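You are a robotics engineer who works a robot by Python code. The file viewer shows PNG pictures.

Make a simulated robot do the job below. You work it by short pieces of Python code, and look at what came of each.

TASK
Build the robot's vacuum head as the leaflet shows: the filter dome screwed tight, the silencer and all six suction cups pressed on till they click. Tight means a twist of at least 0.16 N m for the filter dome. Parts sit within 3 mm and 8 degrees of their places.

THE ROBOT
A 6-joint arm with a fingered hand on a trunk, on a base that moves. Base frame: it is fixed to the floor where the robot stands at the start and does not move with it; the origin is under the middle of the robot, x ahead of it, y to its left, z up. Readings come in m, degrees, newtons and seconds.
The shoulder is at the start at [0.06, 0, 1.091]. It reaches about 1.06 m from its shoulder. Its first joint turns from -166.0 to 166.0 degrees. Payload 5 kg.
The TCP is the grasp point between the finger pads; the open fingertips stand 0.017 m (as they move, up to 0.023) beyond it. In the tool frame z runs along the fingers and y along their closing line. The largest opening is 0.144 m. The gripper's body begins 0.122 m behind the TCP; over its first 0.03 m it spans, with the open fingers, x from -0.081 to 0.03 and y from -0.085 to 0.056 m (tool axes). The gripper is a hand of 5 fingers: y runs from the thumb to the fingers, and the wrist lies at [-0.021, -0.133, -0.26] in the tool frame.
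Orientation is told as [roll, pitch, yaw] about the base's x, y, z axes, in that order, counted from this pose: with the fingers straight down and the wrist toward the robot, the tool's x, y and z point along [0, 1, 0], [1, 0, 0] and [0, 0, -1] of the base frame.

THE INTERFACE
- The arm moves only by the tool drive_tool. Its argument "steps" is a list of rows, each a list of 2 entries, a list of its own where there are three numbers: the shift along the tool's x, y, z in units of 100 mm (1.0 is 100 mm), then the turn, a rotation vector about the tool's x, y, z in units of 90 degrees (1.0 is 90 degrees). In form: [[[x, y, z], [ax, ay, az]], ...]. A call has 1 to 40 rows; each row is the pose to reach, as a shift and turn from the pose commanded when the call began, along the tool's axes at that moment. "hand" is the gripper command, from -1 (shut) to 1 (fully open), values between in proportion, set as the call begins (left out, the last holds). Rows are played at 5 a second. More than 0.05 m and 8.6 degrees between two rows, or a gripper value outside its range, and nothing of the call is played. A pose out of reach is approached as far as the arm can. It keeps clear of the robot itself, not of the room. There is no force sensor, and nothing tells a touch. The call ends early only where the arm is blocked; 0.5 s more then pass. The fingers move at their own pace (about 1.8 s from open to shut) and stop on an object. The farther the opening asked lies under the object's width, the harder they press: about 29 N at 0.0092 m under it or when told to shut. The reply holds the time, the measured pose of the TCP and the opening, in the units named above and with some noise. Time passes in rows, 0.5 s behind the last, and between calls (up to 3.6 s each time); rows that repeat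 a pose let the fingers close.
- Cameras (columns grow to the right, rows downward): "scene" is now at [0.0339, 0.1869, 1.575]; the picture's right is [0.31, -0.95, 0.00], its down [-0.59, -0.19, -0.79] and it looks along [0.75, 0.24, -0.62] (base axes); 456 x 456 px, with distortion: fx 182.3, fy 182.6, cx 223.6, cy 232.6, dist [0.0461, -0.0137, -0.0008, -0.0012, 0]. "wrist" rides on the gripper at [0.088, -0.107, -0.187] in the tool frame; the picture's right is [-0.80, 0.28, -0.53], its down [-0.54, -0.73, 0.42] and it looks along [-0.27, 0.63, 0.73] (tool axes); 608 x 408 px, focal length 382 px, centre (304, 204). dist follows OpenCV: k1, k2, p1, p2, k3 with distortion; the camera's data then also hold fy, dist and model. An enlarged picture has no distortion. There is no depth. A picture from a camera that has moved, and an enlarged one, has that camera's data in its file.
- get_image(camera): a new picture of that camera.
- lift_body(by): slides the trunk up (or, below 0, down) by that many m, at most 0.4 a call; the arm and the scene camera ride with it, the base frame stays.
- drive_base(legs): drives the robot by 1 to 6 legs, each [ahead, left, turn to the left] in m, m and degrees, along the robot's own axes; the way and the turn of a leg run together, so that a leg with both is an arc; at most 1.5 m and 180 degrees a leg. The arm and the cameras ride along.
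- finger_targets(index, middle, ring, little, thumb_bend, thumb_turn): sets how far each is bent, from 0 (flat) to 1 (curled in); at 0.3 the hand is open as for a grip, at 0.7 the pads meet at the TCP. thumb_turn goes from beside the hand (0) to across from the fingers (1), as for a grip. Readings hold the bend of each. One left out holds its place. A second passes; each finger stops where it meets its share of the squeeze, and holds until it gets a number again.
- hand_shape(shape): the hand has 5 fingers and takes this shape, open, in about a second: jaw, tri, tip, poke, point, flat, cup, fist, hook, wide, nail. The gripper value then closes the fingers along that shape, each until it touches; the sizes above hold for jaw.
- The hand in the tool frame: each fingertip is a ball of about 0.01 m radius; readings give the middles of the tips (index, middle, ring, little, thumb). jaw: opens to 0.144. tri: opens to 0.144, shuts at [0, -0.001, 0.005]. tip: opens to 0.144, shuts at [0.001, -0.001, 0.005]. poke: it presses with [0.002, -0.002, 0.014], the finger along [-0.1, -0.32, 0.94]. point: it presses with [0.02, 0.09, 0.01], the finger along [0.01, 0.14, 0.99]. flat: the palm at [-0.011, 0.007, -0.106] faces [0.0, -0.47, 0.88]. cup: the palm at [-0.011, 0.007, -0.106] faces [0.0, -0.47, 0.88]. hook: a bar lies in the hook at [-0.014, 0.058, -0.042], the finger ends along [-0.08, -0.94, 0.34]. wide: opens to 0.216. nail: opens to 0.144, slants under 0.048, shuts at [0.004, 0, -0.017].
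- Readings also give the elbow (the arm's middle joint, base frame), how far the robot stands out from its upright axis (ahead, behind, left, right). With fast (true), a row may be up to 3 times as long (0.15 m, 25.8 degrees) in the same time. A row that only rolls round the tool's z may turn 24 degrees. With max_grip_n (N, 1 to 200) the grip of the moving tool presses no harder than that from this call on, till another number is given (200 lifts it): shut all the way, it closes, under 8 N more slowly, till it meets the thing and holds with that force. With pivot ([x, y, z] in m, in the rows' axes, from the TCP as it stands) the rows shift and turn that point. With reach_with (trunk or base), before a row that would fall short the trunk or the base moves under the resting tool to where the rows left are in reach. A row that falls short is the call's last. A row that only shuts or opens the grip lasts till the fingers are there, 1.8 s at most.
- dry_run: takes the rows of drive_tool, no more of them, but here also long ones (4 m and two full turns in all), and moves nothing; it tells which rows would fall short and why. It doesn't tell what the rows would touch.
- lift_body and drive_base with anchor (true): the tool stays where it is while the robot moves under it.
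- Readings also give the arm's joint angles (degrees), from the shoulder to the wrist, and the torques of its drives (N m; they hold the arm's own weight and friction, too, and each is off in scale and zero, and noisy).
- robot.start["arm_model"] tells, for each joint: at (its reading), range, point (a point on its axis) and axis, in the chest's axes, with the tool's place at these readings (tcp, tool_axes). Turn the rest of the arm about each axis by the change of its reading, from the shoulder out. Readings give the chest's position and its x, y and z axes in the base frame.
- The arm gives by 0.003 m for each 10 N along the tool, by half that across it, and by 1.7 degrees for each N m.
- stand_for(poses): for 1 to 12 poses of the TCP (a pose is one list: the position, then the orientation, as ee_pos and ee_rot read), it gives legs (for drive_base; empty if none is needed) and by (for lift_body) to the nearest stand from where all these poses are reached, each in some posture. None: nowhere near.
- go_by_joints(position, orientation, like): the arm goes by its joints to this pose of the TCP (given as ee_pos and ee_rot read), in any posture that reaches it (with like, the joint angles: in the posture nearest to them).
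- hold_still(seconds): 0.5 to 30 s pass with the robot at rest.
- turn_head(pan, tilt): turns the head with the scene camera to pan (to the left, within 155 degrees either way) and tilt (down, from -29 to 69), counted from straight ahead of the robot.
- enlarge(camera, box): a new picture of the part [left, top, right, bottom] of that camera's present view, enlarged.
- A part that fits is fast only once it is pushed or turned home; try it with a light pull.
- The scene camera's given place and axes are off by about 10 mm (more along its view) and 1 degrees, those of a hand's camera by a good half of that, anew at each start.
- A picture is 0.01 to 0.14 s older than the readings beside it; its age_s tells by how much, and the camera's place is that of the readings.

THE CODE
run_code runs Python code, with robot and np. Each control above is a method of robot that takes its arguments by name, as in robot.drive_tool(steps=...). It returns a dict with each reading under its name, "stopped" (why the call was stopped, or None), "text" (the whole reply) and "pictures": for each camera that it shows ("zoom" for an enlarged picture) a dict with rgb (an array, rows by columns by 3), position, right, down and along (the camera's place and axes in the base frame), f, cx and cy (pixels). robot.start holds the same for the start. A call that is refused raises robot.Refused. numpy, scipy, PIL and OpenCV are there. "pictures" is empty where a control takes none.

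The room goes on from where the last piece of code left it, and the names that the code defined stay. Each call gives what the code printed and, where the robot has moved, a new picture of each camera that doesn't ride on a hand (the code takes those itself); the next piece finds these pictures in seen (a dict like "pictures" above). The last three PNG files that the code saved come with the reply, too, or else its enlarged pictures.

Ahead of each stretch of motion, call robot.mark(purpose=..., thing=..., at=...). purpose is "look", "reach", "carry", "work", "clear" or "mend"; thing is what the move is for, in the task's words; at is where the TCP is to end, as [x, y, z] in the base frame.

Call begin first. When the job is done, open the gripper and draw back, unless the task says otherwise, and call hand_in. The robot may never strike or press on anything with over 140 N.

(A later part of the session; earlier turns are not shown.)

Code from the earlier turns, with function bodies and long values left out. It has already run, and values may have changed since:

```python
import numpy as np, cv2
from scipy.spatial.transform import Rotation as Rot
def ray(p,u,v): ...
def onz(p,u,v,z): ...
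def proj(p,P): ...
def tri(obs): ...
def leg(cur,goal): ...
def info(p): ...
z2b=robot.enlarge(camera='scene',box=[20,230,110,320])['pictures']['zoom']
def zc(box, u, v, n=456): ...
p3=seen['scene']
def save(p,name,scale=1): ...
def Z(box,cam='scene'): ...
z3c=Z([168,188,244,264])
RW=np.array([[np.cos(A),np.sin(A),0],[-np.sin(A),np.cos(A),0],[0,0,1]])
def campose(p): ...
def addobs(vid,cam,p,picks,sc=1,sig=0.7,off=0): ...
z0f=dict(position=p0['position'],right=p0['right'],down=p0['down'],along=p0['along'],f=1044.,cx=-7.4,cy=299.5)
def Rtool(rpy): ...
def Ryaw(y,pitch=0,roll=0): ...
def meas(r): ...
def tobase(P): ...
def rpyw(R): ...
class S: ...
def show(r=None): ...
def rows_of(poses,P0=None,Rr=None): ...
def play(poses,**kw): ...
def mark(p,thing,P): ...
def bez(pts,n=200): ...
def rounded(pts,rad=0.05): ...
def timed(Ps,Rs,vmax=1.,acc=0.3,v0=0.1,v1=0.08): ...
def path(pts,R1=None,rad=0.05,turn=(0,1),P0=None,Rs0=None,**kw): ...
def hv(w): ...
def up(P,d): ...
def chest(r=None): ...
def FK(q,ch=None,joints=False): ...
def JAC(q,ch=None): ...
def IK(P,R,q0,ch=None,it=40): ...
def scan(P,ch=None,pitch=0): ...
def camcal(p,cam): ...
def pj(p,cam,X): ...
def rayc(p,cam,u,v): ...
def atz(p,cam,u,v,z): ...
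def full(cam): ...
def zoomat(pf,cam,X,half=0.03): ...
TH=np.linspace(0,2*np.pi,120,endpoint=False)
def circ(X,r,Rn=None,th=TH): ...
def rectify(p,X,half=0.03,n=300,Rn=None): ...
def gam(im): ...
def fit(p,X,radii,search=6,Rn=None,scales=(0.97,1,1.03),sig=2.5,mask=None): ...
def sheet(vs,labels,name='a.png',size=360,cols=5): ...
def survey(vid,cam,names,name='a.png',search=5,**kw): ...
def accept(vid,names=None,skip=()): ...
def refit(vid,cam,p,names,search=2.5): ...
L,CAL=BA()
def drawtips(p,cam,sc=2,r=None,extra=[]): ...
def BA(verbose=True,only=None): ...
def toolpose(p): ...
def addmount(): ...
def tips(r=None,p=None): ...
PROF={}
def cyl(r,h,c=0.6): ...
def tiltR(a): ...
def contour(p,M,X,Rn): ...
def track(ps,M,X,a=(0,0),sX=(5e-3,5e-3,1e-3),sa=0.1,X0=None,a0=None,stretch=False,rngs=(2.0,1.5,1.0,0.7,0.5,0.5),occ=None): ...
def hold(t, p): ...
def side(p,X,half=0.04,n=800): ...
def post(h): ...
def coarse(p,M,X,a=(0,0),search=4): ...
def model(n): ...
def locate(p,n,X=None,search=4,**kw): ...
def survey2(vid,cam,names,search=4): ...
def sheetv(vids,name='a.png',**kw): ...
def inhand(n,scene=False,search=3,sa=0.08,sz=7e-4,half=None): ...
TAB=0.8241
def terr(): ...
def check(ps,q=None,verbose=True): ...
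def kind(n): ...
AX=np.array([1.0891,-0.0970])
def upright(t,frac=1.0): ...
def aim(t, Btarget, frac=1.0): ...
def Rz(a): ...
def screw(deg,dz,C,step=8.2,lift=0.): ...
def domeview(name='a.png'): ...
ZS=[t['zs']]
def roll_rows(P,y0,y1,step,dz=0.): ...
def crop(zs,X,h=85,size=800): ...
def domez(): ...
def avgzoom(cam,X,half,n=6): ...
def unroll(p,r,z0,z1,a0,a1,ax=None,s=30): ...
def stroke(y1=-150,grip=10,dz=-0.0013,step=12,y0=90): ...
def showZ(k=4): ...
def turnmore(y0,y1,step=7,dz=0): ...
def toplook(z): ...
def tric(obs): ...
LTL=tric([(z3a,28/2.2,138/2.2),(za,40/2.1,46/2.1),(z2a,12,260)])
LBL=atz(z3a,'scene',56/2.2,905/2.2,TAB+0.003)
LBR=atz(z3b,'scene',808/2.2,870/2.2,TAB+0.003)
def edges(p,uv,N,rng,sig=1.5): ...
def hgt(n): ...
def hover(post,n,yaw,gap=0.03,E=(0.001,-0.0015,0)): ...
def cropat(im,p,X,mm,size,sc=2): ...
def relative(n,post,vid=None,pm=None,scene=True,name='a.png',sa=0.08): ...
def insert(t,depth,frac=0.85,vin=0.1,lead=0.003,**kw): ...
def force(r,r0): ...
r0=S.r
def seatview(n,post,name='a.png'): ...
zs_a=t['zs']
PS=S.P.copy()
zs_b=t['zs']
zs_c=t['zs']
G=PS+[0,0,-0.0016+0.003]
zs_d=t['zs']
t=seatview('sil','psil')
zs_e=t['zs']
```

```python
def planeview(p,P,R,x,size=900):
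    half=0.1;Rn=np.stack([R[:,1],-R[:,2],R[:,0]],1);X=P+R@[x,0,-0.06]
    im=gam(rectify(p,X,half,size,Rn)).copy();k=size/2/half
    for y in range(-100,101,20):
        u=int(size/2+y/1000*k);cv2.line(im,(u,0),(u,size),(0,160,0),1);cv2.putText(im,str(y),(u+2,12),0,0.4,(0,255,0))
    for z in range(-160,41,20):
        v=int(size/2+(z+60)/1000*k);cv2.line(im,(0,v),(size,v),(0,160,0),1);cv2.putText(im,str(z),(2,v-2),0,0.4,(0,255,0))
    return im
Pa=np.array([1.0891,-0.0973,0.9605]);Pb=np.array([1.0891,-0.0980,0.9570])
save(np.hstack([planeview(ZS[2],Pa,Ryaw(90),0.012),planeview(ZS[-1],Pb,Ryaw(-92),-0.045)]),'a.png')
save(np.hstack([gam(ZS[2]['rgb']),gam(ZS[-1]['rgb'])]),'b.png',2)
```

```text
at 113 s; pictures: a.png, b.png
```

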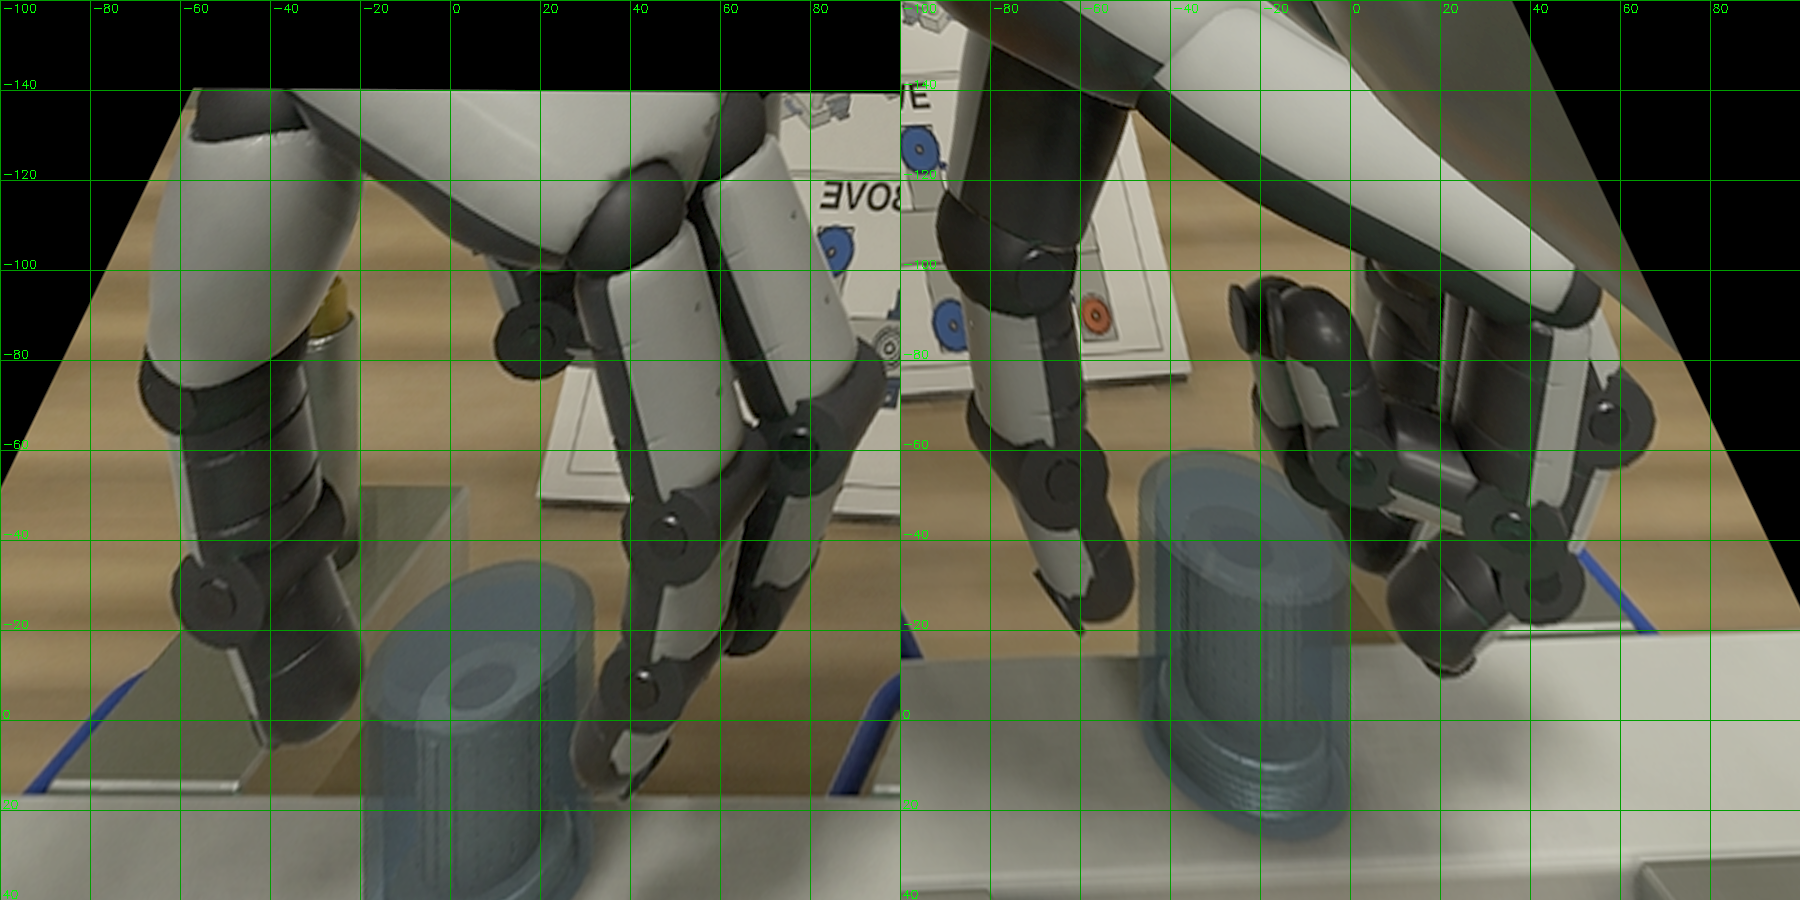

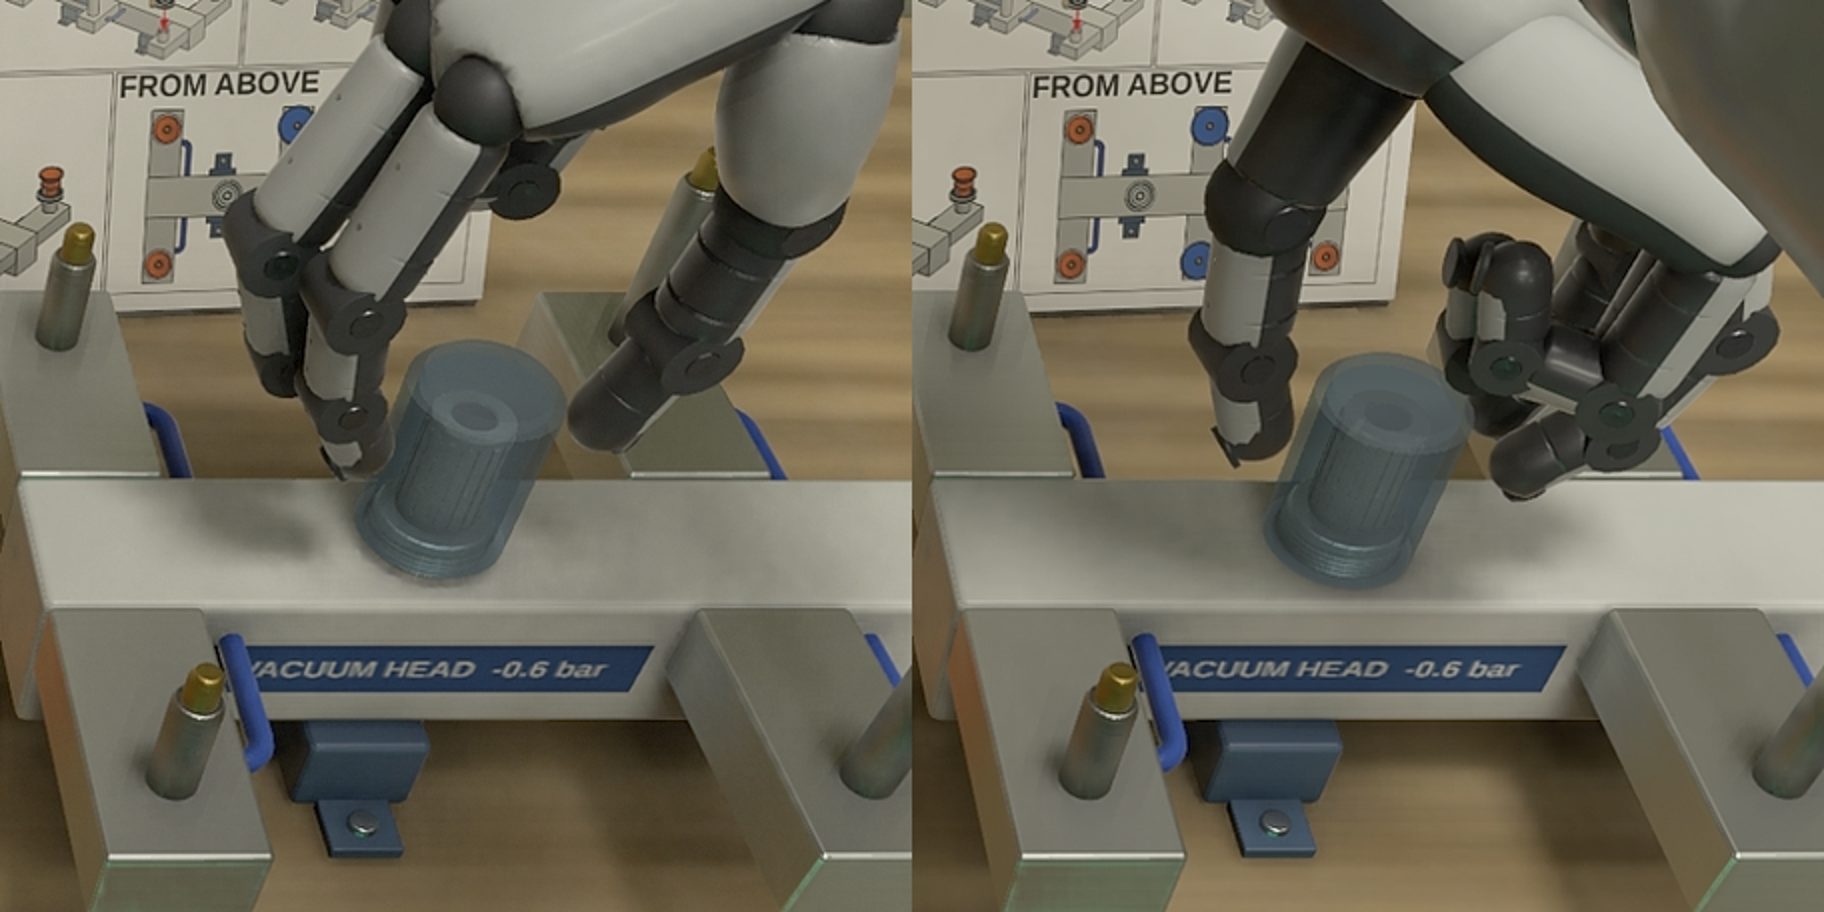

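```python
def handpts(w):
    d=(w*1000-55)/2
    ch=[[(12,38+d,6,10),(12,48+.8*d,-15,10),(12,54+.5*d,-48,11),(12,43,-105,13)],
        [(-12.5,38+d,6,10),(-12.5,50+.8*d,-13,10),(-12.5,60+.5*d,-44,11),(-12,43,-100,13)],
        [(0,-40-d,4,10.5),(0,-55-.8*d,-22,12),(2,-57-.5*d,-62,16),(8,-45,-120,24)],
        [(-36,-10,-78,10),(-38,5,-58,10),(-40,38,-45,11),(-37,38,-100,13)],
        [(-52,-11,-88,10),(-56,9,-68,10),(-60,44,-54,11),(-64,38,-100,15)],
        [(-55,20,-125,27),(-45,-50,-175,35),(-21,-133,-260,50)],[(0,20,-125,30),(0,-50,-175,35)],[(88,-107,-187,30),(20,-110,-200,20)]]
    out=[]
    for c in ch:
        c=np.array(c,float)
        for a,b in zip(c[:-1],c[1:]): out+=[a+(b-a)*x for x in np.linspace(0,1,6)]
    return np.array(out)/1000
SIZE={'w':(0.0227,0.008),'s':(0.0124,0.024),'l':(0.0124,0.054),'o':(0.021,0.036),'b':(0.029,0.036)}
WORLD={n:(L[n][:2].copy(),SIZE[n[0]][0],TAB,TAB+SIZE[n[0]][1]) for n in L if len(n)==2 and n[0] in SIZE and n[1].isdigit()}
POSTS=['pFL','pNL','pFM','pNM','pFR','pNR']
for n in POSTS: WORLD[n]=(L[n][:2].copy(),0.0075,0.908,L[n][2])
WORLD['dome']=(AX.copy(),0.023,0.908,0.966);WORLD['sil']=(L['psil'][:2].copy(),0.011,0.908,0.964)
BOX={'beam':([0.967,-0.129,0.84],[1.411,-0.066,0.908])}
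for k,u in (('armL',0.989),('armM',1.189),('armR',1.389)): BOX[k]=([u-0.021,-0.229,0.875],[u+0.021,0.034,0.908])
le1=(LBR-LBL);lw=np.linalg.norm(le1);le1/=lw;le2=LTL-LBL;le2-=le1*(le2@le1);lh=np.linalg.norm(le2);le2/=lh;le3=np.cross(le1,le2)
def clear(P,R,w,skip=(),held=None):
    h=handpts(w);X=h[:,:3]@R.T+P;rr=h[:,3]
    if held:
        r_,hh=held;c=np.array([S.hX-S.hA*hh+[r_*np.cos(a),r_*np.sin(a),0] for a in TH[::10]]);X=np.vstack([X,c@R.T+P]);rr=np.r_[rr,np.zeros(len(c))]
    out={}
    for n,(c,r_,z0,z1) in WORLD.items():
        if n in skip: continue
        a=np.linalg.norm(X[:,:2]-c,axis=1)-r_;b=np.maximum(X[:,2]-z1,z0-X[:,2])
        out[n]=(np.hypot(np.maximum(a,0),np.maximum(b,0))+np.minimum(np.maximum(a,b),0)-rr).min()
    for n,(lo,hi) in BOX.items():
        if n not in skip: out[n]=(np.linalg.norm(np.maximum(np.maximum(lo-X,X-hi),0),axis=1)-rr).min()
    Y=(X-LBL)@np.stack([le1,le2,le3],1);out['leaflet']=(np.linalg.norm(np.maximum(np.maximum([0,0,-0.15]-Y,Y-[lw,lh,0]),0),axis=1)-rr).min()
    out['wall']=(0.355-X[:,1]-rr).min()
    n=min(out,key=out.get);return out[n],n
def pathclear(ps,w,skip=(),held=None,P0=None):
    pp=[(S.P,S.R) if P0 is None else P0]+list(ps);res=[]
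    for (a,Ra),(b,Rb) in zip(pp[:-1],pp[1:]):
        for x in (0.33,0.67,1): res.append(clear(a+(b-a)*x,Ra if x<0.5 else Rb,w,skip,held))
    m=min(res);print('least clearance %.0f mm to %s'%(m[0]*1000,m[1]));return m[0]
def Rpose(yaw,pitch=0): return Ryaw(yaw)@Rot.from_euler('x',-pitch,degrees=True).as_matrix()   # pitch>0: fingers lean away from the wrist
print(Rpose(0,10)[:,2])
def yawtable(n,w,ztcp,skip=(),pitch=0):
    s=''
    P=np.r_[L[n][:2],ztcp];cp=chest()[0];y0=np.degrees(np.arctan2(-(P[0]-cp[0]),P[1]-cp[1]-0.06))
    for y in range(-60,111,10):
        R=Rpose(y,pitch);c,m=clear(P,R,w,(n,)+tuple(skip));q,e,sv=IK(P,R,np.array([-y0,0,0,100,-13,50,-17.]),it=80)
        s+=' %d:%s%.0f'%(y,'' if e<1e-4 else 'X',c*1000)
    print(n,s)
for n in ['s2','s3','s4']: yawtable(n,0.046,TAB+0.019)
yawtable('s1',0.046,TAB+0.019,pitch=5);yawtable('s1',0.046,TAB+0.019,pitch=8)
for n in ['l1','l2']: yawtable(n,0.046,TAB+0.047,['s1','s2','s3','s4'])
for n in ['w1','w2','w3','w4','w5','w6']: yawtable(n,0.06,TAB+0.016,['s1','s2','s3','s4','l1','l2'])
```

```text
[ 0.      0.1736 -0.9848]
s2  -60:X3 -50:-4 -40:-9 -30:-12 -20:-11 -10:-11 0:-14 10:-13 20:-8 30:-2 40:6 50:13 60:14 70:14 80:15 90:19 100:X21 110:X18
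s3  -60:7 -50:5 -40:6 -30:0 -20:-1 -10:-3 0:-3 10:-0 20:-1 30:-3 40:-3 50:-1 60:3 70:8 80:14 90:20 100:26 110:21
s4  -60:-9 -50:-7 -40:-1 -30:3 -20:4 -10:-5 0:-15 10:-16 20:-16 30:-16 40:-16 50:-16 60:-9 70:-0 80:7 90:12 100:18 110:17
s1  -60:X-1 -50:X5 -40:X-4 -30:X-12 -20:X-16 -10:-16 0:-15 10:-11 20:-3 30:6 40:X-5 50:X-18 60:X-37 70:X-44 80:X-47 90:X-43 100:X-35 110:X-33
s1  -60:X-0 -50:X5 -40:X-4 -30:X-13 -20:-16 -10:-19 0:-16 10:-12 20:-3 30:6 40:-8 50:X-24 60:X-38 70:X-44 80:X-50 90:X-47 100:X-43 110:X-38
l1  -60:26 -50:28 -40:28 -30:24 -20:22 -10:21 0:22 10:21 20:20 30:20 40:22 50:24 60:23 70:23 80:23 90:23 100:23 110:23
l2  -60:5 -50:-1 -40:-4 -30:-5 -20:-5 -10:-5 0:-4 10:-5 20:-5 30:-5 40:-4 50:-1 60:5 70:11 80:17 90:23 100:28 110:22
w1  -60:15 -50:6 -40:-1 -30:-5 -20:-6 -10:-6 0:-9 10:-7 20:-1 30:8 40:14 50:15 60:18 70:24 80:27 90:27 100:23 110:21
w2  -60:29 -50:24 -40:20 -30:17 -20:16 -10:16 0:16 10:15 20:15 30:15 40:17 50:16 60:16 70:17 80:24 90:31 100:35 110:42
w3  -60:-12 -50:-12 -40:-12 -30:-12 -20:-12 -10:-8 0:-2 10:2 20:6 30:11 40:13 50:6 60:-0 70:-5 80:-8 90:-9 100:-9 110:-6
w4  -60:5 -50:13 -40:16 -30:18 -20:21 -10:25 0:19 10:15 20:15 30:19 40:25 50:25 60:16 70:7 80:0 90:-3 100:-1 110:5
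w5  -60:24 -50:20 -40:18 -30:18 -20:14 -10:14 0:17 10:22 20:24 30:24 40:25 50:29 60:36 70:43 80:49 90:54 100:48 110:38
w6  -60:-12 -50:-12 -40:-19 -30:-12 -20:-12 -10:-12 0:-12 10:-9 20:-4 30:1 40:3 50:-4 60:-12 70:-15 80:-16 90:-16 100:-17 110:-16
at 113 s; pictures: none, as the robot has not moved
```

```python
c0=chest();print(c0[0])
P=np.r_[L['s1'][:2],TAB+0.019]
for pitch in (0,3,6):
    for y in (28,31,34,37,40,43):
        R=Rpose(y,pitch);c,m=clear(P,R,0.042,('s1',))
        ok=[IK(P,R,np.array([-21,50,0,40,-13,50,-17.]),(c0[0]+[0,0,dz],c0[1]),it=80) for dz in (0,0.06,0.12)]
        print(pitch,y,'%.0f'%(c*1000),m,['%d%s'%(q[3],'' if e<1e-4 else 'X') for q,e,s in ok])
P=np.r_[L['w6'][:2],TAB+0.016]
for pitch in (0,):
  for y in list(range(25,50,5))+list(range(-200,-110,10)):
    c,m=clear(P,Rpose(y,pitch),0.056,('w6','l2'));print(y,'%.0f'%(c*1000),m,end='; ')
print()
for n in ['o1','o2','o3','o4']: yawtable(n,0.056,TAB+0.032,['s1','s2','s3','s4','l1','l2','w1','w2','w3','w4','w5','w6'])
for n in ['b1','b2']: yawtable(n,0.074,TAB+0.032,['s1','s2','s3','s4','l1','l2','w1','w2','w3','w4','w5','w6','o1','o2','o3','o4'])
```

```text
[ 0.9633 -0.6231  0.9211]
0 28 5 b1 ['17X', '15', '27']
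0 31 8 b1 ['18X', '22X', '24']
0 34 7 wall ['20X', '2X', '20']
0 37 5 wall ['21X', '4X', '14X']
0 40 3 leaflet ['22X', '6X', '13X']
0 43 -2 leaflet ['2X', '7X', '13X']
3 28 5 b1 ['22', '34', '38']
3 31 7 b1 ['15', '31', '37']
3 34 6 leaflet ['22X', '29', '34']
3 37 2 leaflet ['3X', '25', '32']
3 40 -2 leaflet ['5X', '18', '28']
3 43 -6 leaflet ['6X', '12X', '22']
6 28 4 b1 ['36', '43', '46']
6 31 7 b1 ['34', '41', '44']
6 34 4 leaflet ['31', '39', '43']
6 37 -1 leaflet ['27', '36', '40']
6 40 -6 leaflet ['22', '33', '38']
6 43 -11 leaflet ['9X', '29', '34']
25 -2 armL; 30 1 armL; 35 3 armL; 40 4 armL; 45 0 armL; -200 15 o3; -190 20 o3; -180 19 o4; -170 20 o4; -160 15 armL; -150 7 armL; -140 0 armL; -130 -5 armL; -120 -9 armL; 
o1  -60:X-15 -50:X-20 -40:X-25 -30:X-27 -20:-27 -10:-27 0:-27 10:-29 20:-35 30:-35 40:X-37 50:X-38 60:X-41 70:X-42 80:X-43 90:X-41 100:X-38 110:X-35
o2  -60:-5 -50:-6 -40:-12 -30:-13 -20:-15 -10:-15 0:-16 10:-14 20:-11 30:-8 40:-9 50:-9 60:-10 70:-13 80:-17 90:X-20 100:X-26 110:X-30
o3  -60:41 -50:37 -40:35 -30:35 -20:37 -10:38 0:41 10:46 20:45 30:45 40:48 50:54 60:57 70:52 80:49 90:48 100:48 110:51
o4  -60:-9 -50:-9 -40:-9 -30:-9 -20:-9 -10:-9 0:-9 10:-2 20:7 30:13 40:9 50:2 60:-4 70:-8 80:-11 90:-12 100:-11 110:-8
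b1  -60:X62 -50:X56 -40:X51 -30:50 -20:50 -10:53 0:56 10:57 20:55 30:50 40:43 50:36 60:28 70:X18 80:X6 90:X-7 100:X-17 110:X-16
b2  -60:144 -50:140 -40:139 -30:139 -20:136 -10:136 0:138 10:143 20:139 30:137 40:139 50:144 60:151 70:160 80:166 90:171 100:165 110:156
at 113 s; pictures: none, as the robot has not moved
```

```python
z3c['cam']='scene';print('table back left',atz(z3c,'scene',225/2,97/2,TAB),atz(z3c,'scene',555/2,97/2,TAB),'plate back',atz(z3c,'scene',562/2,170/2,TAB+0.003))
print('wall foot',[RW@onz(p3,u,v,0) for u,v in ((100,263),(150,263))])
z0b=dict(z0f,f=182.3*456/90,cx=(223.6+.5-218+45)*456/90-.5,cy=(232.6+.5-180)*456/90-.5)
print('plate',[atz(z0b,'scene',u,v,TAB+0.003) for u,v in((105,415),(283,405),(117,360),(245,353))])
print('plate z2b',[atz(z2b,'scene',u,v,TAB+0.003) for u,v in((123,155),(343,147))])
BOX['prop']=([0.825,0.15,TAB],[1.16,0.30,0.95]);BOX['plate']=([0.772,0.11,TAB],[1.2,0.32,TAB+0.004])
WALL=0.36
def clear(P,R,w,skip=(),held=None,allv=False):
    h=handpts(w);X=h[:,:3]@R.T+P;rr=h[:,3]
    if held:
        r_,hh=held;c=np.array([S.hX-S.hA*hh+[r_*np.cos(a),r_*np.sin(a),0] for a in TH[::10]]);X=np.vstack([X,c@R.T+P]);rr=np.r_[rr,np.zeros(len(c))]
    out={}
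    for n,(c,r_,z0,z1) in WORLD.items():
        if n in skip: continue
        a=np.linalg.norm(X[:,:2]-c,axis=1)-r_;b=np.maximum(X[:,2]-z1,z0-X[:,2])
        out[n]=(np.hypot(np.maximum(a,0),np.maximum(b,0))+np.minimum(np.maximum(a,b),0)-rr).min()
    for n,(lo,hi) in BOX.items():
        if n not in skip: out[n]=(np.linalg.norm(np.maximum(np.maximum(lo-X,X-hi),0),axis=1)-rr).min()
    Y=(X-LBL)@np.stack([le1,le2,le3],1);out['leaflet']=(np.linalg.norm(np.maximum(np.maximum([0,0,-0.005]-Y,Y-[lw,lh,0]),0),axis=1)-rr).min()
    out['wall']=(WALL-X[:,1]-rr).min()
    if allv: return {k:round(v*1000) for k,v in sorted(out.items(),key=lambda kv:kv[1])[:4]}
    n=min(out,key=out.get);return out[n],n
def Rpose(yaw,pitch=0,roll=0): return Ryaw(yaw)@Rot.from_euler('xy',[-pitch,-roll],degrees=True).as_matrix()   # roll>0: the hand's body leans to its index side
print(Rpose(0,0,10)[:,2])
def search(n,w,ztcp,skip,yaws,pitches,rolls,top=8,dz=0):
    P=np.r_[L[n][:2],ztcp];res=[];ch=(c0[0]+[0,0,dz],c0[1])
    for y in yaws:
        for p in pitches:
            for ro in rolls:
                R=Rpose(y,p,ro);c=min(clear(P+[0,0,h],R,w,(n,)+tuple(skip))[0] for h in (0,0.02));res.append((min(c,0.02)-0.0003*np.hypot(p,ro),c,y,p,ro))
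    k=0
    for sc,c,y,p,ro in sorted(res,reverse=True):
        q,e,sv=IK(P,Rpose(y,p,ro),np.array([-21,50,0,40,-13,50,-17.]),ch,it=80)
        if e<1e-4 and q[3]>18:
            print(n,'yaw',y,'pitch',p,'roll',ro,'j4 %d'%q[3],clear(P,Rpose(y,p,ro),w,(n,)+tuple(skip),allv=True));k+=1
            if k>=top: break
search('s1',0.042,TAB+0.020,(),range(25,56,3),(0,3,6,9),(0,4,8,12))
gone=['s1','s2','s3','s4','l1','l2','w1','w2','w3','w4','w5','w6']
search('o2',0.056,TAB+0.032,gone,range(-90,91,10),(-10,0,10),(0,5,10,15,20,25),5)
search('o1',0.056,TAB+0.032,gone+['o2'],range(-90,91,10),(-10,0,10,20),(0,5,10,15,20,25,30),8)
```

```text
table back left [0.5887 0.356  0.8241] [0.7643 0.3578 0.8241] plate back [0.7696 0.293  0.8271]
wall foot [array([-0.4058,  0.4027, -0.    ]), array([0.0775, 0.3996, 0.    ])]
plate [array([0.7732, 0.299 , 0.8271]), array([0.7838, 0.1083, 0.8271]), array([0.857 , 0.2937, 0.8271]), array([0.8657, 0.1478, 0.8271])]
plate z2b [array([0.7702, 0.293 , 0.8271]), array([0.7806, 0.1045, 0.8271])]
[ 0.1736 -0.     -0.9848]
s1 yaw 40 pitch 3 roll 8 j4 22 {'b1': 13, 'o1': 15, 'wall': 19, 'leaflet': 25}
s1 yaw 40 pitch 6 roll 8 j4 35 {'b1': 12, 'o1': 14, 'wall': 21, 'leaflet': 21}
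s1 yaw 43 pitch 3 roll 12 j4 28 {'o1': 13, 'b1': 13, 'wall': 21, 'o2': 32}
s1 yaw 37 pitch 6 roll 4 j4 32 {'b1': 11, 'leaflet': 13, 'o1': 16, 'wall': 19}
s1 yaw 43 pitch 6 roll 8 j4 33 {'o1': 12, 'b1': 15, 'leaflet': 16, 'wall': 20}
s1 yaw 40 pitch 9 roll 8 j4 43 {'b1': 12, 'o1': 14, 'leaflet': 16, 'wall': 24}
s1 yaw 43 pitch 6 roll 12 j4 38 {'o1': 12, 'b1': 13, 'wall': 24, 'leaflet': 29}
s1 yaw 43 pitch 9 roll 8 j4 41 {'o1': 11, 'leaflet': 12, 'b1': 15, 'wall': 23}
o2 yaw 0 pitch 10 roll 20 j4 74 {'o1': 18, 'leaflet': 22, 'b1': 23, 'plate': 48}
o2 yaw 10 pitch 10 roll 15 j4 81 {'b1': 16, 'o1': 17, 'leaflet': 18, 'plate': 42}
o2 yaw 0 pitch 10 roll 25 j4 72 {'o1': 18, 'b1': 21, 'leaflet': 29, 'plate': 47}
o2 yaw 10 pitch 10 roll 20 j4 80 {'b1': 15, 'o1': 17, 'leaflet': 25, 'plate': 41}
o2 yaw -10 pitch 10 roll 25 j4 63 {'o1': 16, 'leaflet': 24, 'b1': 29, 'plate': 44}
o1 yaw 10 pitch 0 roll 20 j4 28 {'leaflet': 30, 'wall': 34, 'plate': 42, 'b1': 43}
o1 yaw 20 pitch 0 roll 20 j4 39 {'leaflet': 24, 'plate': 36, 'wall': 37, 'b1': 52}
o1 yaw 0 pitch 10 roll 20 j4 47 {'leaflet': 29, 'b1': 33, 'wall': 41, 'plate': 44}
o1 yaw -10 pitch 10 roll 20 j4 32 {'b1': 24, 'leaflet': 34, 'plate': 40, 'wall': 40}
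o1 yaw 10 pitch 10 roll 20 j4 56 {'leaflet': 23, 'plate': 37, 'b1': 43, 'wall': 43}
o1 yaw 20 pitch 0 roll 25 j4 40 {'plate': 36, 'leaflet': 38, 'wall': 38, 'b1': 49}
o1 yaw 10 pitch 0 roll 25 j4 24 {'wall': 34, 'b1': 40, 'plate': 42, 'leaflet': 43}
o1 yaw 30 pitch 0 roll 25 j4 47 {'leaflet': 30, 'plate': 31, 'wall': 39, 'b1': 58}
at 113 s; pictures: none, as the robot has not moved
```

```python
WALL=0.375;BOX['prop']=([0.85,0.15,TAB],[1.13,0.30,0.95]);BOX['plate']=([0.770,0.105,TAB],[1.2,0.30,TAB+0.004])
PROF['s']=dict(prof=[(11.7,0),(12.3,-.7),(12.3,-23.3),(11.7,-24)],top=[8.5,11.7])
PROF['l']=dict(prof=[(11.7,0),(12.3,-.7),(12.3,-53.3),(11.7,-54)],top=[8.5,11.7])
DELTA=np.array([-0.0007,0.0007,-0.0013])
def fusez(p,free=True):
    # steadier height for the wrist camera: blend of its own place, the TCP reading and the command
    P,R=toolpose(p);Pr,Rr=meas(S.r);Pr=Pr+Rr@DELTA
    z=np.mean([P[2],Pr[2],S.P[2]+0.0003]) if free else np.mean([P[2],Pr[2]])
    return z-P[2]
S.free=True
_full=full;_zoomat=zoomat
def full(cam):
    p=robot.get_image(camera=cam)['pictures'][cam];p['cam']=cam
    if cam=='wrist': p['dzf']=fusez(p,S.free);p['position']=np.array(p['position'])+[0,0,p['dzf']]
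    return p
def zoomat(pf,cam,X,half=0.03):
    z=_zoomat(pf,cam,X,half)
    if z is not None and cam=='wrist': z['position']=np.array(z['position'])+[0,0,pf.get('dzf',0)]
    return z
def reach(n,thing,R,ztop,w,zvia,off=(0.0010,-0.0020),wait=1,skip=(),rad=(0.05,0.09),turn=(0.1,0.8),lift=None,E=(0.0010,-0.0008,0),go=True,via=None):
    G=np.r_[L[n][:2],ztop]-R@[off[0],off[1],0]-np.array(E)
    z1=zvia if lift is None else lift
    pts=[np.r_[S.P[:2],z1]]+(via or [])+[np.r_[G[:2],zvia],G]
    ps=[(S.P,S.R)]*wait+path(pts,R,rad=[rad[0]]+[0.08]*len(via or [])+[rad[1]],turn=turn)
    assert check(ps);c=pathclear(ps[wait+1:],w,(n,)+tuple(skip),P0=ps[wait])
    if go and c>0.004:
        mark('reach',thing,G);play(ps,hand=hv(w));S.free=True;show()
    else: print('NOT MOVED')
    S.off=np.array([off[0],off[1],0])
def lookgrasp(n,name='a.png',stretch=False):
    hh=hgt(n);r_=np.array(model(n)['prof'])[:,0].max()/1000
    z=avgzoom('wrist',np.r_[L[n][:2],TAB+hh*0.5],max(r_,hh*0.4)+0.012,2);X0=np.r_[L[n][:2],TAB+hh];f=locate(z,n,X0,stretch=stretch)
    P,R=toolpose(z);S.hX=R.T@(f['X']-P);S.hA=R.T@[0,0,1];f['z']=z
    Xc=f['X']+[0,0,-1]*np.array((f['X'][2]-P[2]+0.005));S.corr=(Xc-P-R@(S.off+[0,0,0.005]))*[1,1,0]
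    print(n,'seen off by',np.round(f['d'][:2]*1000,1),'good %.2f'%f['good'],'st',f['st'],'in tool',np.round(S.hX*1000,1),'corr',np.round(S.corr*1000,1),'tool err',np.round((P-S.P)*1000,1))
    save(f['big'],name);return f
reach('s4','short sleeve',Ryaw(95),TAB+0.019,0.046,1.03,skip=('sil',),turn=(0.1,0.7))
f=lookgrasp('s4',stretch=True)
save(gam(zoomat(full('scene'),'scene',S.P+[0,0,0.08],0.14)['rgb']),'b.png',2)
```

```text
rows 25 ik err 0.0000 min sv 0.026 max step [ 2.  6.  0. 10.  7. 12. 10.] end [  11.   43.    0.   59.    0.  109. -145.] min j6 45 max j4 106
least clearance 5 mm to prop
t 119.5 P [0.9645 0.0677 0.8423] rpy [ 0.1  0.1 95. ] err mm [-1.1 -2.  -0.8] w 0.0484 stopped None
  q [11.4, 42.5, 0.0, 60.2, 0.4, 108.6, -145.5] tau [0.14, -24.22, 0.62, -18.0, 2.95, 1.03, 0.12] bend [0.57, 0.57, 0.95, 0.96, 0.56, 1.0]
  tips [[12.1, 32.8, 6.3], [-12.1, 33.4, 5.7], [-34.6, -10.0, -78.5], [-50.5, -11.9, -88.2], [-0.3, -35.9, 3.5]]
   ["joints allow a turn about the tool's z of: [80.0, -20.0]"]
s4 seen off by [-1.3 -0.6] good 0.91 st [-0.0021  0.0163] in tool [ 0.9 -4.  -4.9] corr [ 2.   0.3 -0. ] tool err [-2.3 -1.7  0.1]
at 119 s; pictures: scene, a.png, b.png
```

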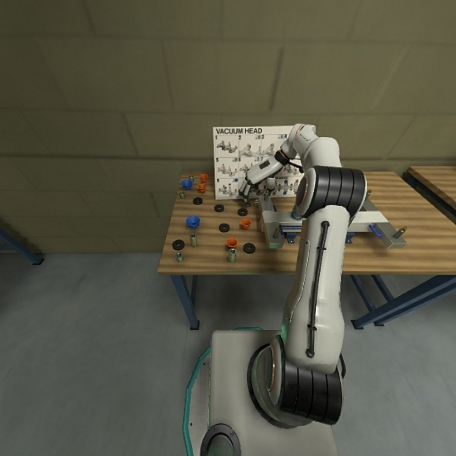

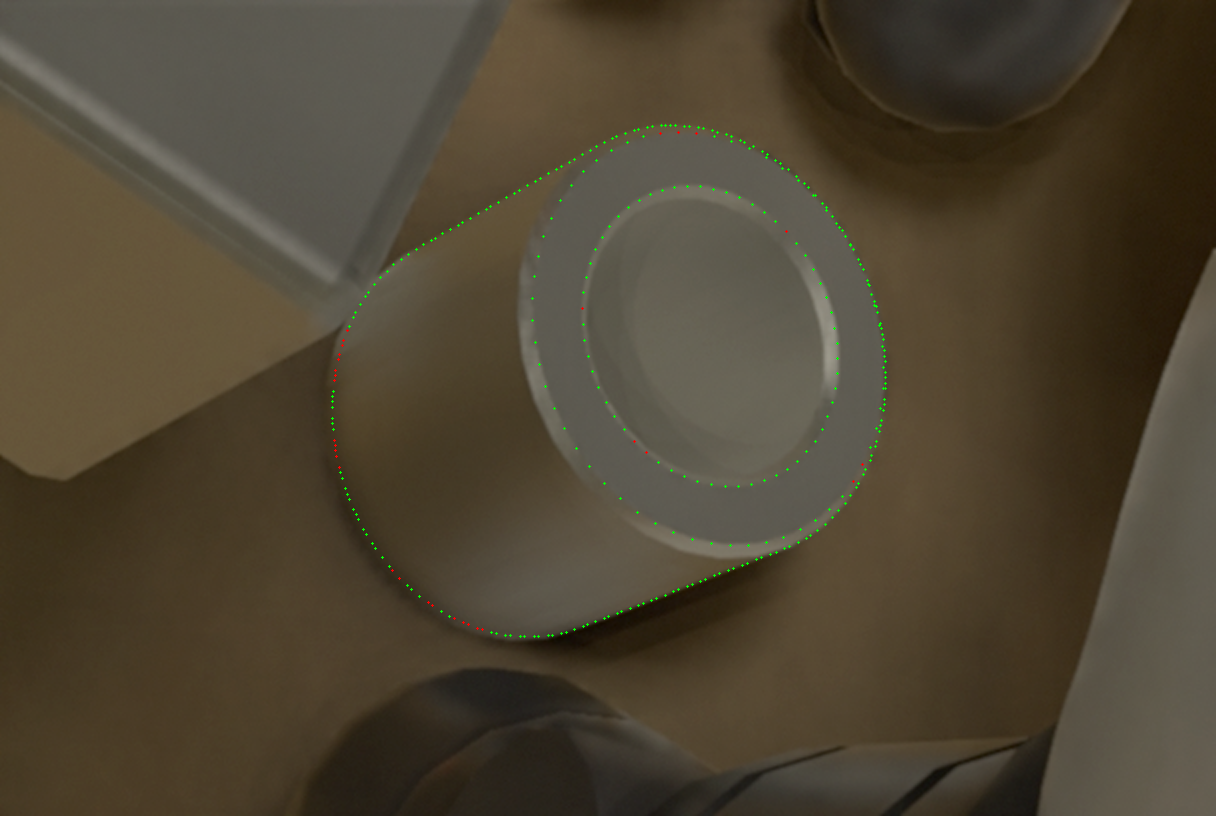

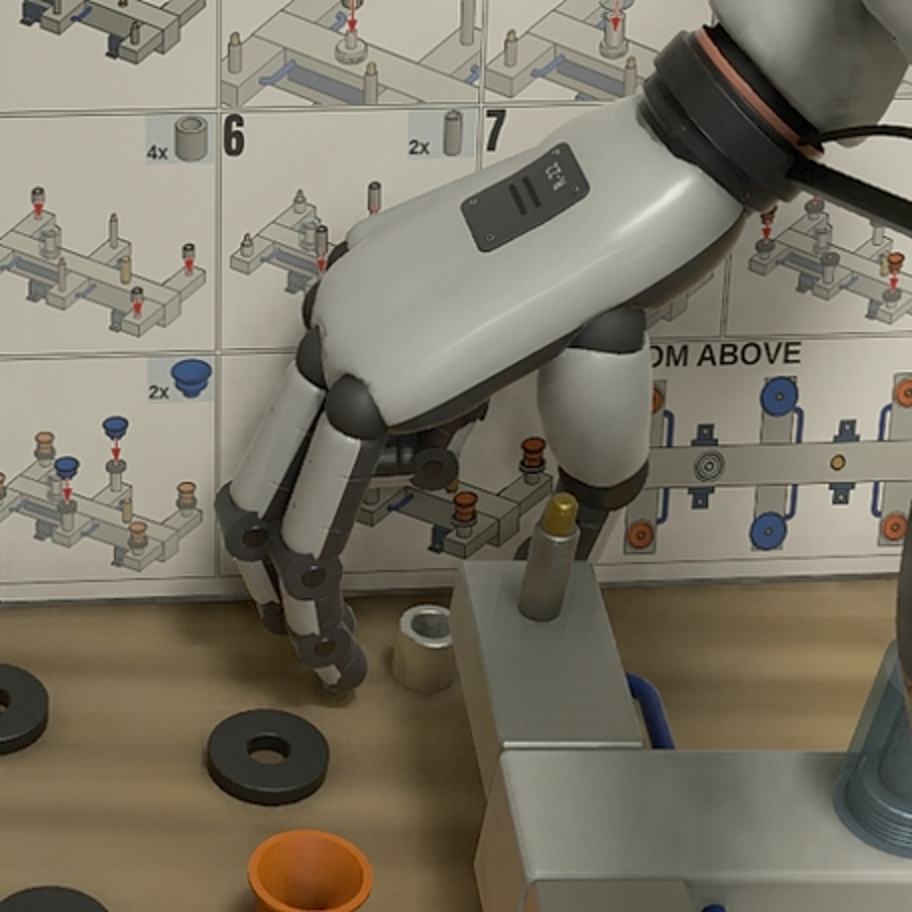

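```python
del BOX['prop']
PROF['s']=dict(prof=[(11.9,0),(12.5,-.7),(12.5,-23.3),(11.9,-24)],top=[8.6,11.9])
PROF['l']=dict(prof=[(11.9,0),(12.5,-.7),(12.5,-53.3),(11.9,-54)],top=[8.6,11.9])
def grip(n,N=10,name='b.png',search=4):
    c=S.corr if np.linalg.norm(S.corr)>0.0012 else np.zeros(3)
    S.hX=S.hX-S.R.T@c
    play([(S.P+c,S.R)],hand=-1,max_grip_n=N);show();WORLD.pop(n,None)
    t=inhand(n,search=search,sz=4e-4);save(t['vis'][0],name);return t
def carry(n,thing,post,yaw,zvia,gap=0.028,rad=(0.09,0.05),turn=(0.1,0.92),w=0.02,E=(0.001,-0.0012,0),via=None,lift=None,frac=0.8):
    R=Ryaw(yaw);ax=R@S.hA;R=Rot.from_rotvec(np.cross(ax,[0,0,1.])*frac).as_matrix()@R if np.hypot(*S.hA[:2])<0.07 else Rot.align_vectors([[0,0,1.]],[ax])[0].as_matrix()@R
    H=L[post]+[0,0,gap]-R@(S.hX-S.hA*hgt(n))-np.array(E);zv=max(zvia,H[2]+0.012)
    ps=path([np.r_[S.P[:2],lift or zv]]+(via or [])+[np.r_[H[:2],zv],H],R,rad=[rad[0]]+[0.08]*len(via or [])+[rad[1]],turn=turn);assert check(ps)
    r_=np.array(model(n)['prof'])[:,0].max()/1000
    c=pathclear(ps,w,(n,),held=(r_,hgt(n)))
    if c>0.004: mark('carry',thing,H);play(ps);show();return True
    print('NOT MOVED');return False
t=grip('s4')
if carry('s4','short sleeve','pFL',70,1.015,rad=(0.04,0.03)): t=relative('s4','pFL')
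```

```text
t 120.1 P [0.9675 0.0693 0.8421] rpy [ 0.1  0.1 95. ] err mm [-0.1 -0.7 -1. ] w 0.0393 stopped None
  q [11.6, 42.7, 0.0, 59.8, 0.2, 108.8, -145.6] tau [-0.62, -24.31, 0.69, -17.75, 2.81, 1.08, 0.1] bend [0.61, 0.6, 0.95, 0.96, 0.58, 1.0]
  tips [[12.8, 27.8, 5.3], [-13.2, 28.2, 5.9], [-34.6, -10.0, -78.5], [-50.5, -11.9, -88.2], [0.8, -29.6, 3.8]]
   ["joints allow a turn about the tool's z of: [90.0, -20.0]"]
part top [0.968  0.0673 0.8485] bottom [0.9681 0.0672 0.8245] tilt [-0.2 -0.2] good 0.85 | tool err [-1.7 -1.2  0.4]
in hand [ 1.7 -2.  -5. ] tilt deg [-0.3  0.2]
rows 8 ik err 0.0000 min sv 0.052 max step [ 2.  8.  0. 11.  3.  6.  7.] end [  16.   19.    0.   74.    5.  102. -121.] min j6 102 max j4 74
least clearance 16 mm to leaflet
t 122.8 P [0.9864 0.0043 0.9982] rpy [-0.3 -0.4 69.9] err mm [ 0.1 -1.4 -1.7] w 0.0138 stopped None
  q [16.3, 18.5, 0.0, 74.9, 5.6, 102.0, -120.9] tau [-0.78, -18.37, 0.52, -19.29, 2.99, 0.58, 0.03] bend [0.66, 0.7, 1.0, 1.0, 0.64, 1.0]
  tips [[13.0, 15.3, 5.7], [-12.8, 10.8, 5.1], [-35.1, -6.8, -92.4], [-51.8, -8.1, -100.4], [-0.6, -21.1, 3.7]]
   ["joints allow a turn about the tool's z of: [190.0, -30.0]"]
part top [ 0.9858 -0.0004  1.0051] bottom [ 0.9876 -0.0001  0.9812] tilt [ 0.7 -4.2] good 0.81 | tool err [-1.4 -1.2 -0.3]
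in hand [ 4.4 -2.6 -5.5] tilt deg [1.9 3.9]
scene rel [-2.7 -4.7 28.3]
wrist rel [-0.6 -2.4 28.3] post seen off by [-0.4  0. ] good 0.81 => rel [-1.3 -1.4 26.4]
at 123 s; pictures: scene, b.png, a.png
```

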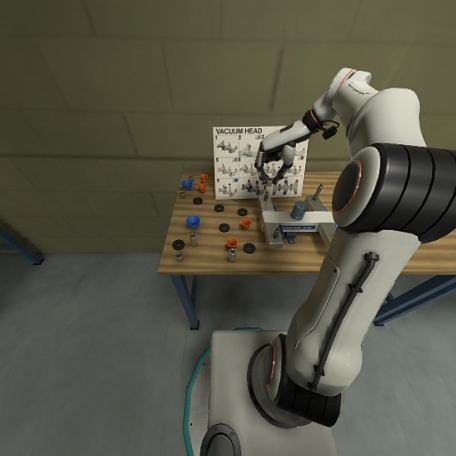

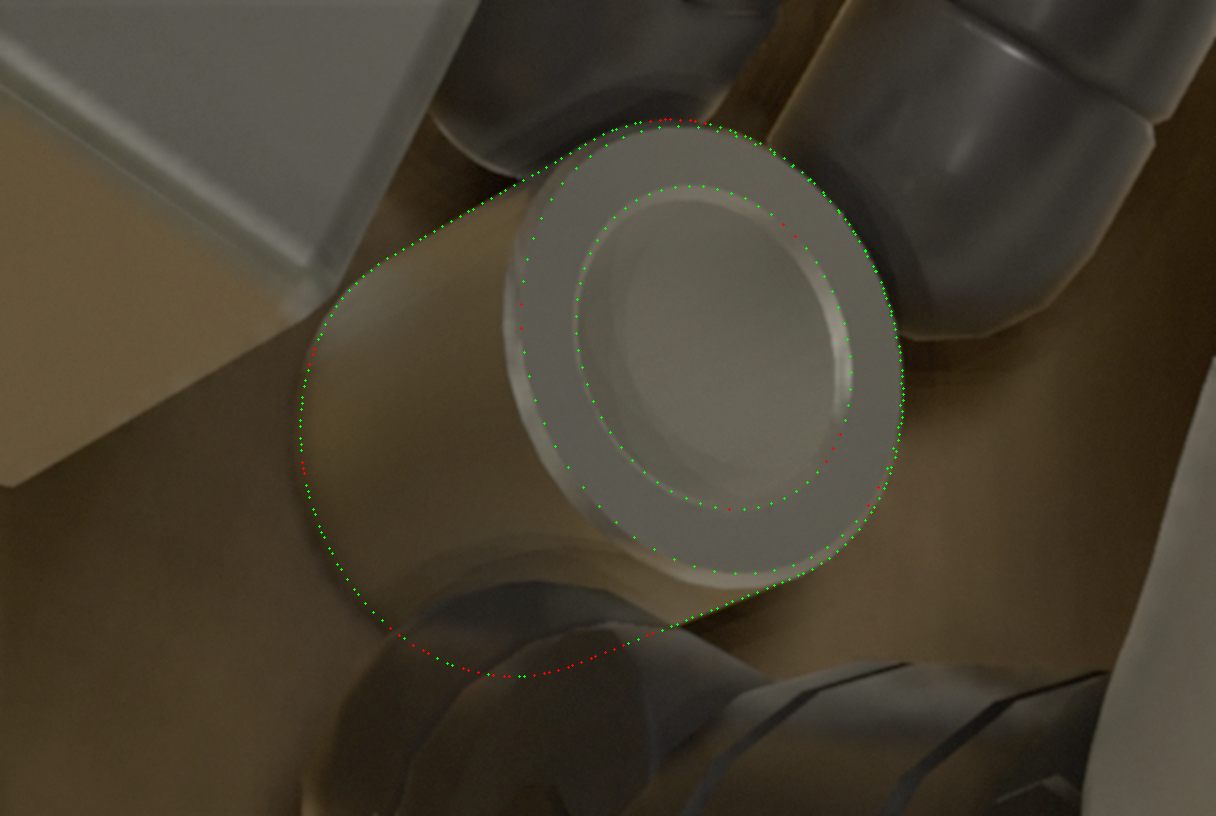

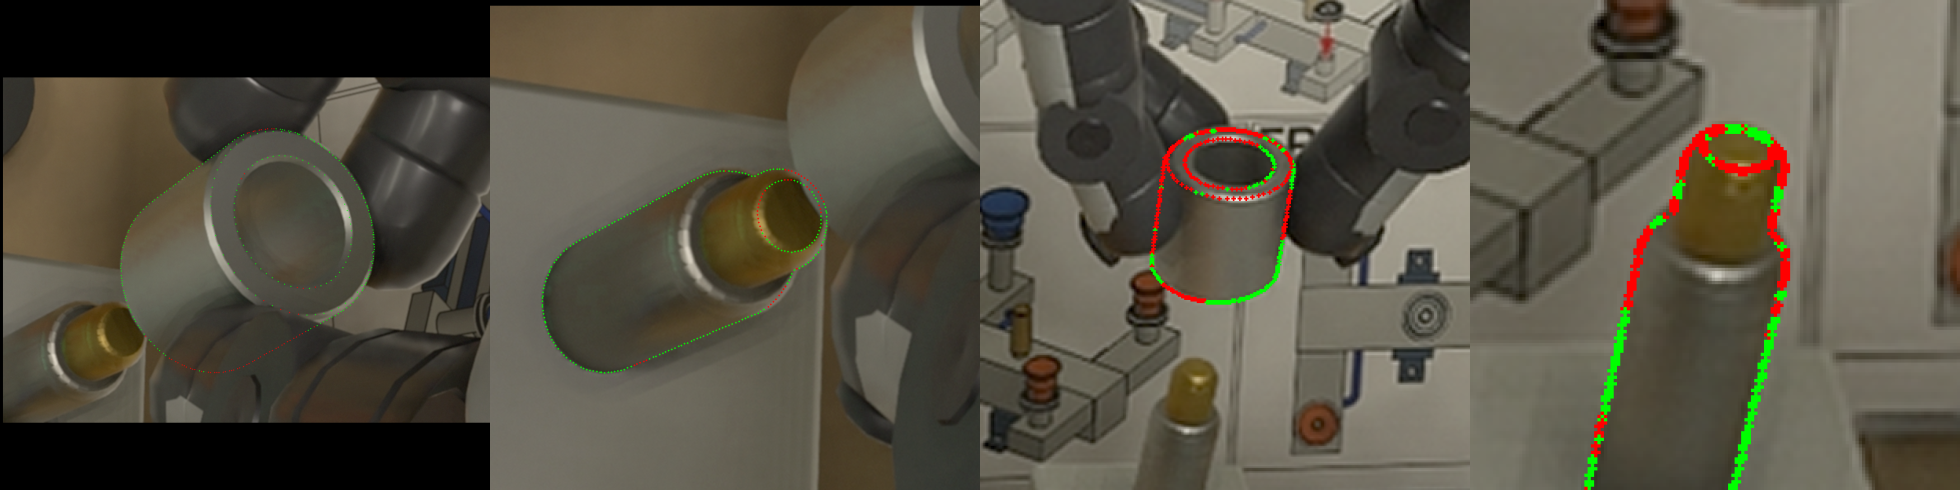

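```python
t['post']=t['B']-[-0.0015,-0.0017,0.0263];POST=t['post'].copy();r0=S.r
mark('carry','short sleeve',S.P-[0,0,0.070])
insert(t,0.044,vin=0.2);show();print('force',force(S.r,r0));S.free=False
t=seatview('s4','pFL')
```

```text
t 125.0 P [0.989  0.0067 0.9284] rpy [ 1.6 -3.3 69.9] err mm [ 0.1 -0.9 -1.3] w 0.0149 stopped None
  q [17.8, 21.1, 0.0, 82.2, 12.4, 95.4, -124.8] tau [-0.31, -19.21, 0.75, -18.41, 3.3, 0.65, 0.05] bend [0.67, 0.7, 1.0, 1.0, 0.64, 1.0]
  tips [[12.7, 14.9, 4.5], [-12.8, 10.8, 5.1], [-36.2, -6.0, -92.9], [-51.8, -8.1, -100.4], [-0.6, -21.1, 3.7]]
   ["joints allow a turn about the tool's z of: [210.0, -40.0]"]
force [ 0.0713 -0.05    0.8037]
part top [0.9899 0.0026 0.935 ] bottom [0.9895 0.0017 0.9111] tilt [-2.2  1. ] good 0.72 | tool err [-0.4 -0.5 -0.2]
in hand [ 3.9 -2.5 -5.6] tilt deg [-0.7  3.1]
bottom rel. to post top [  0.4   0.1 -43.8]
at 125 s; pictures: scene, a.png
```

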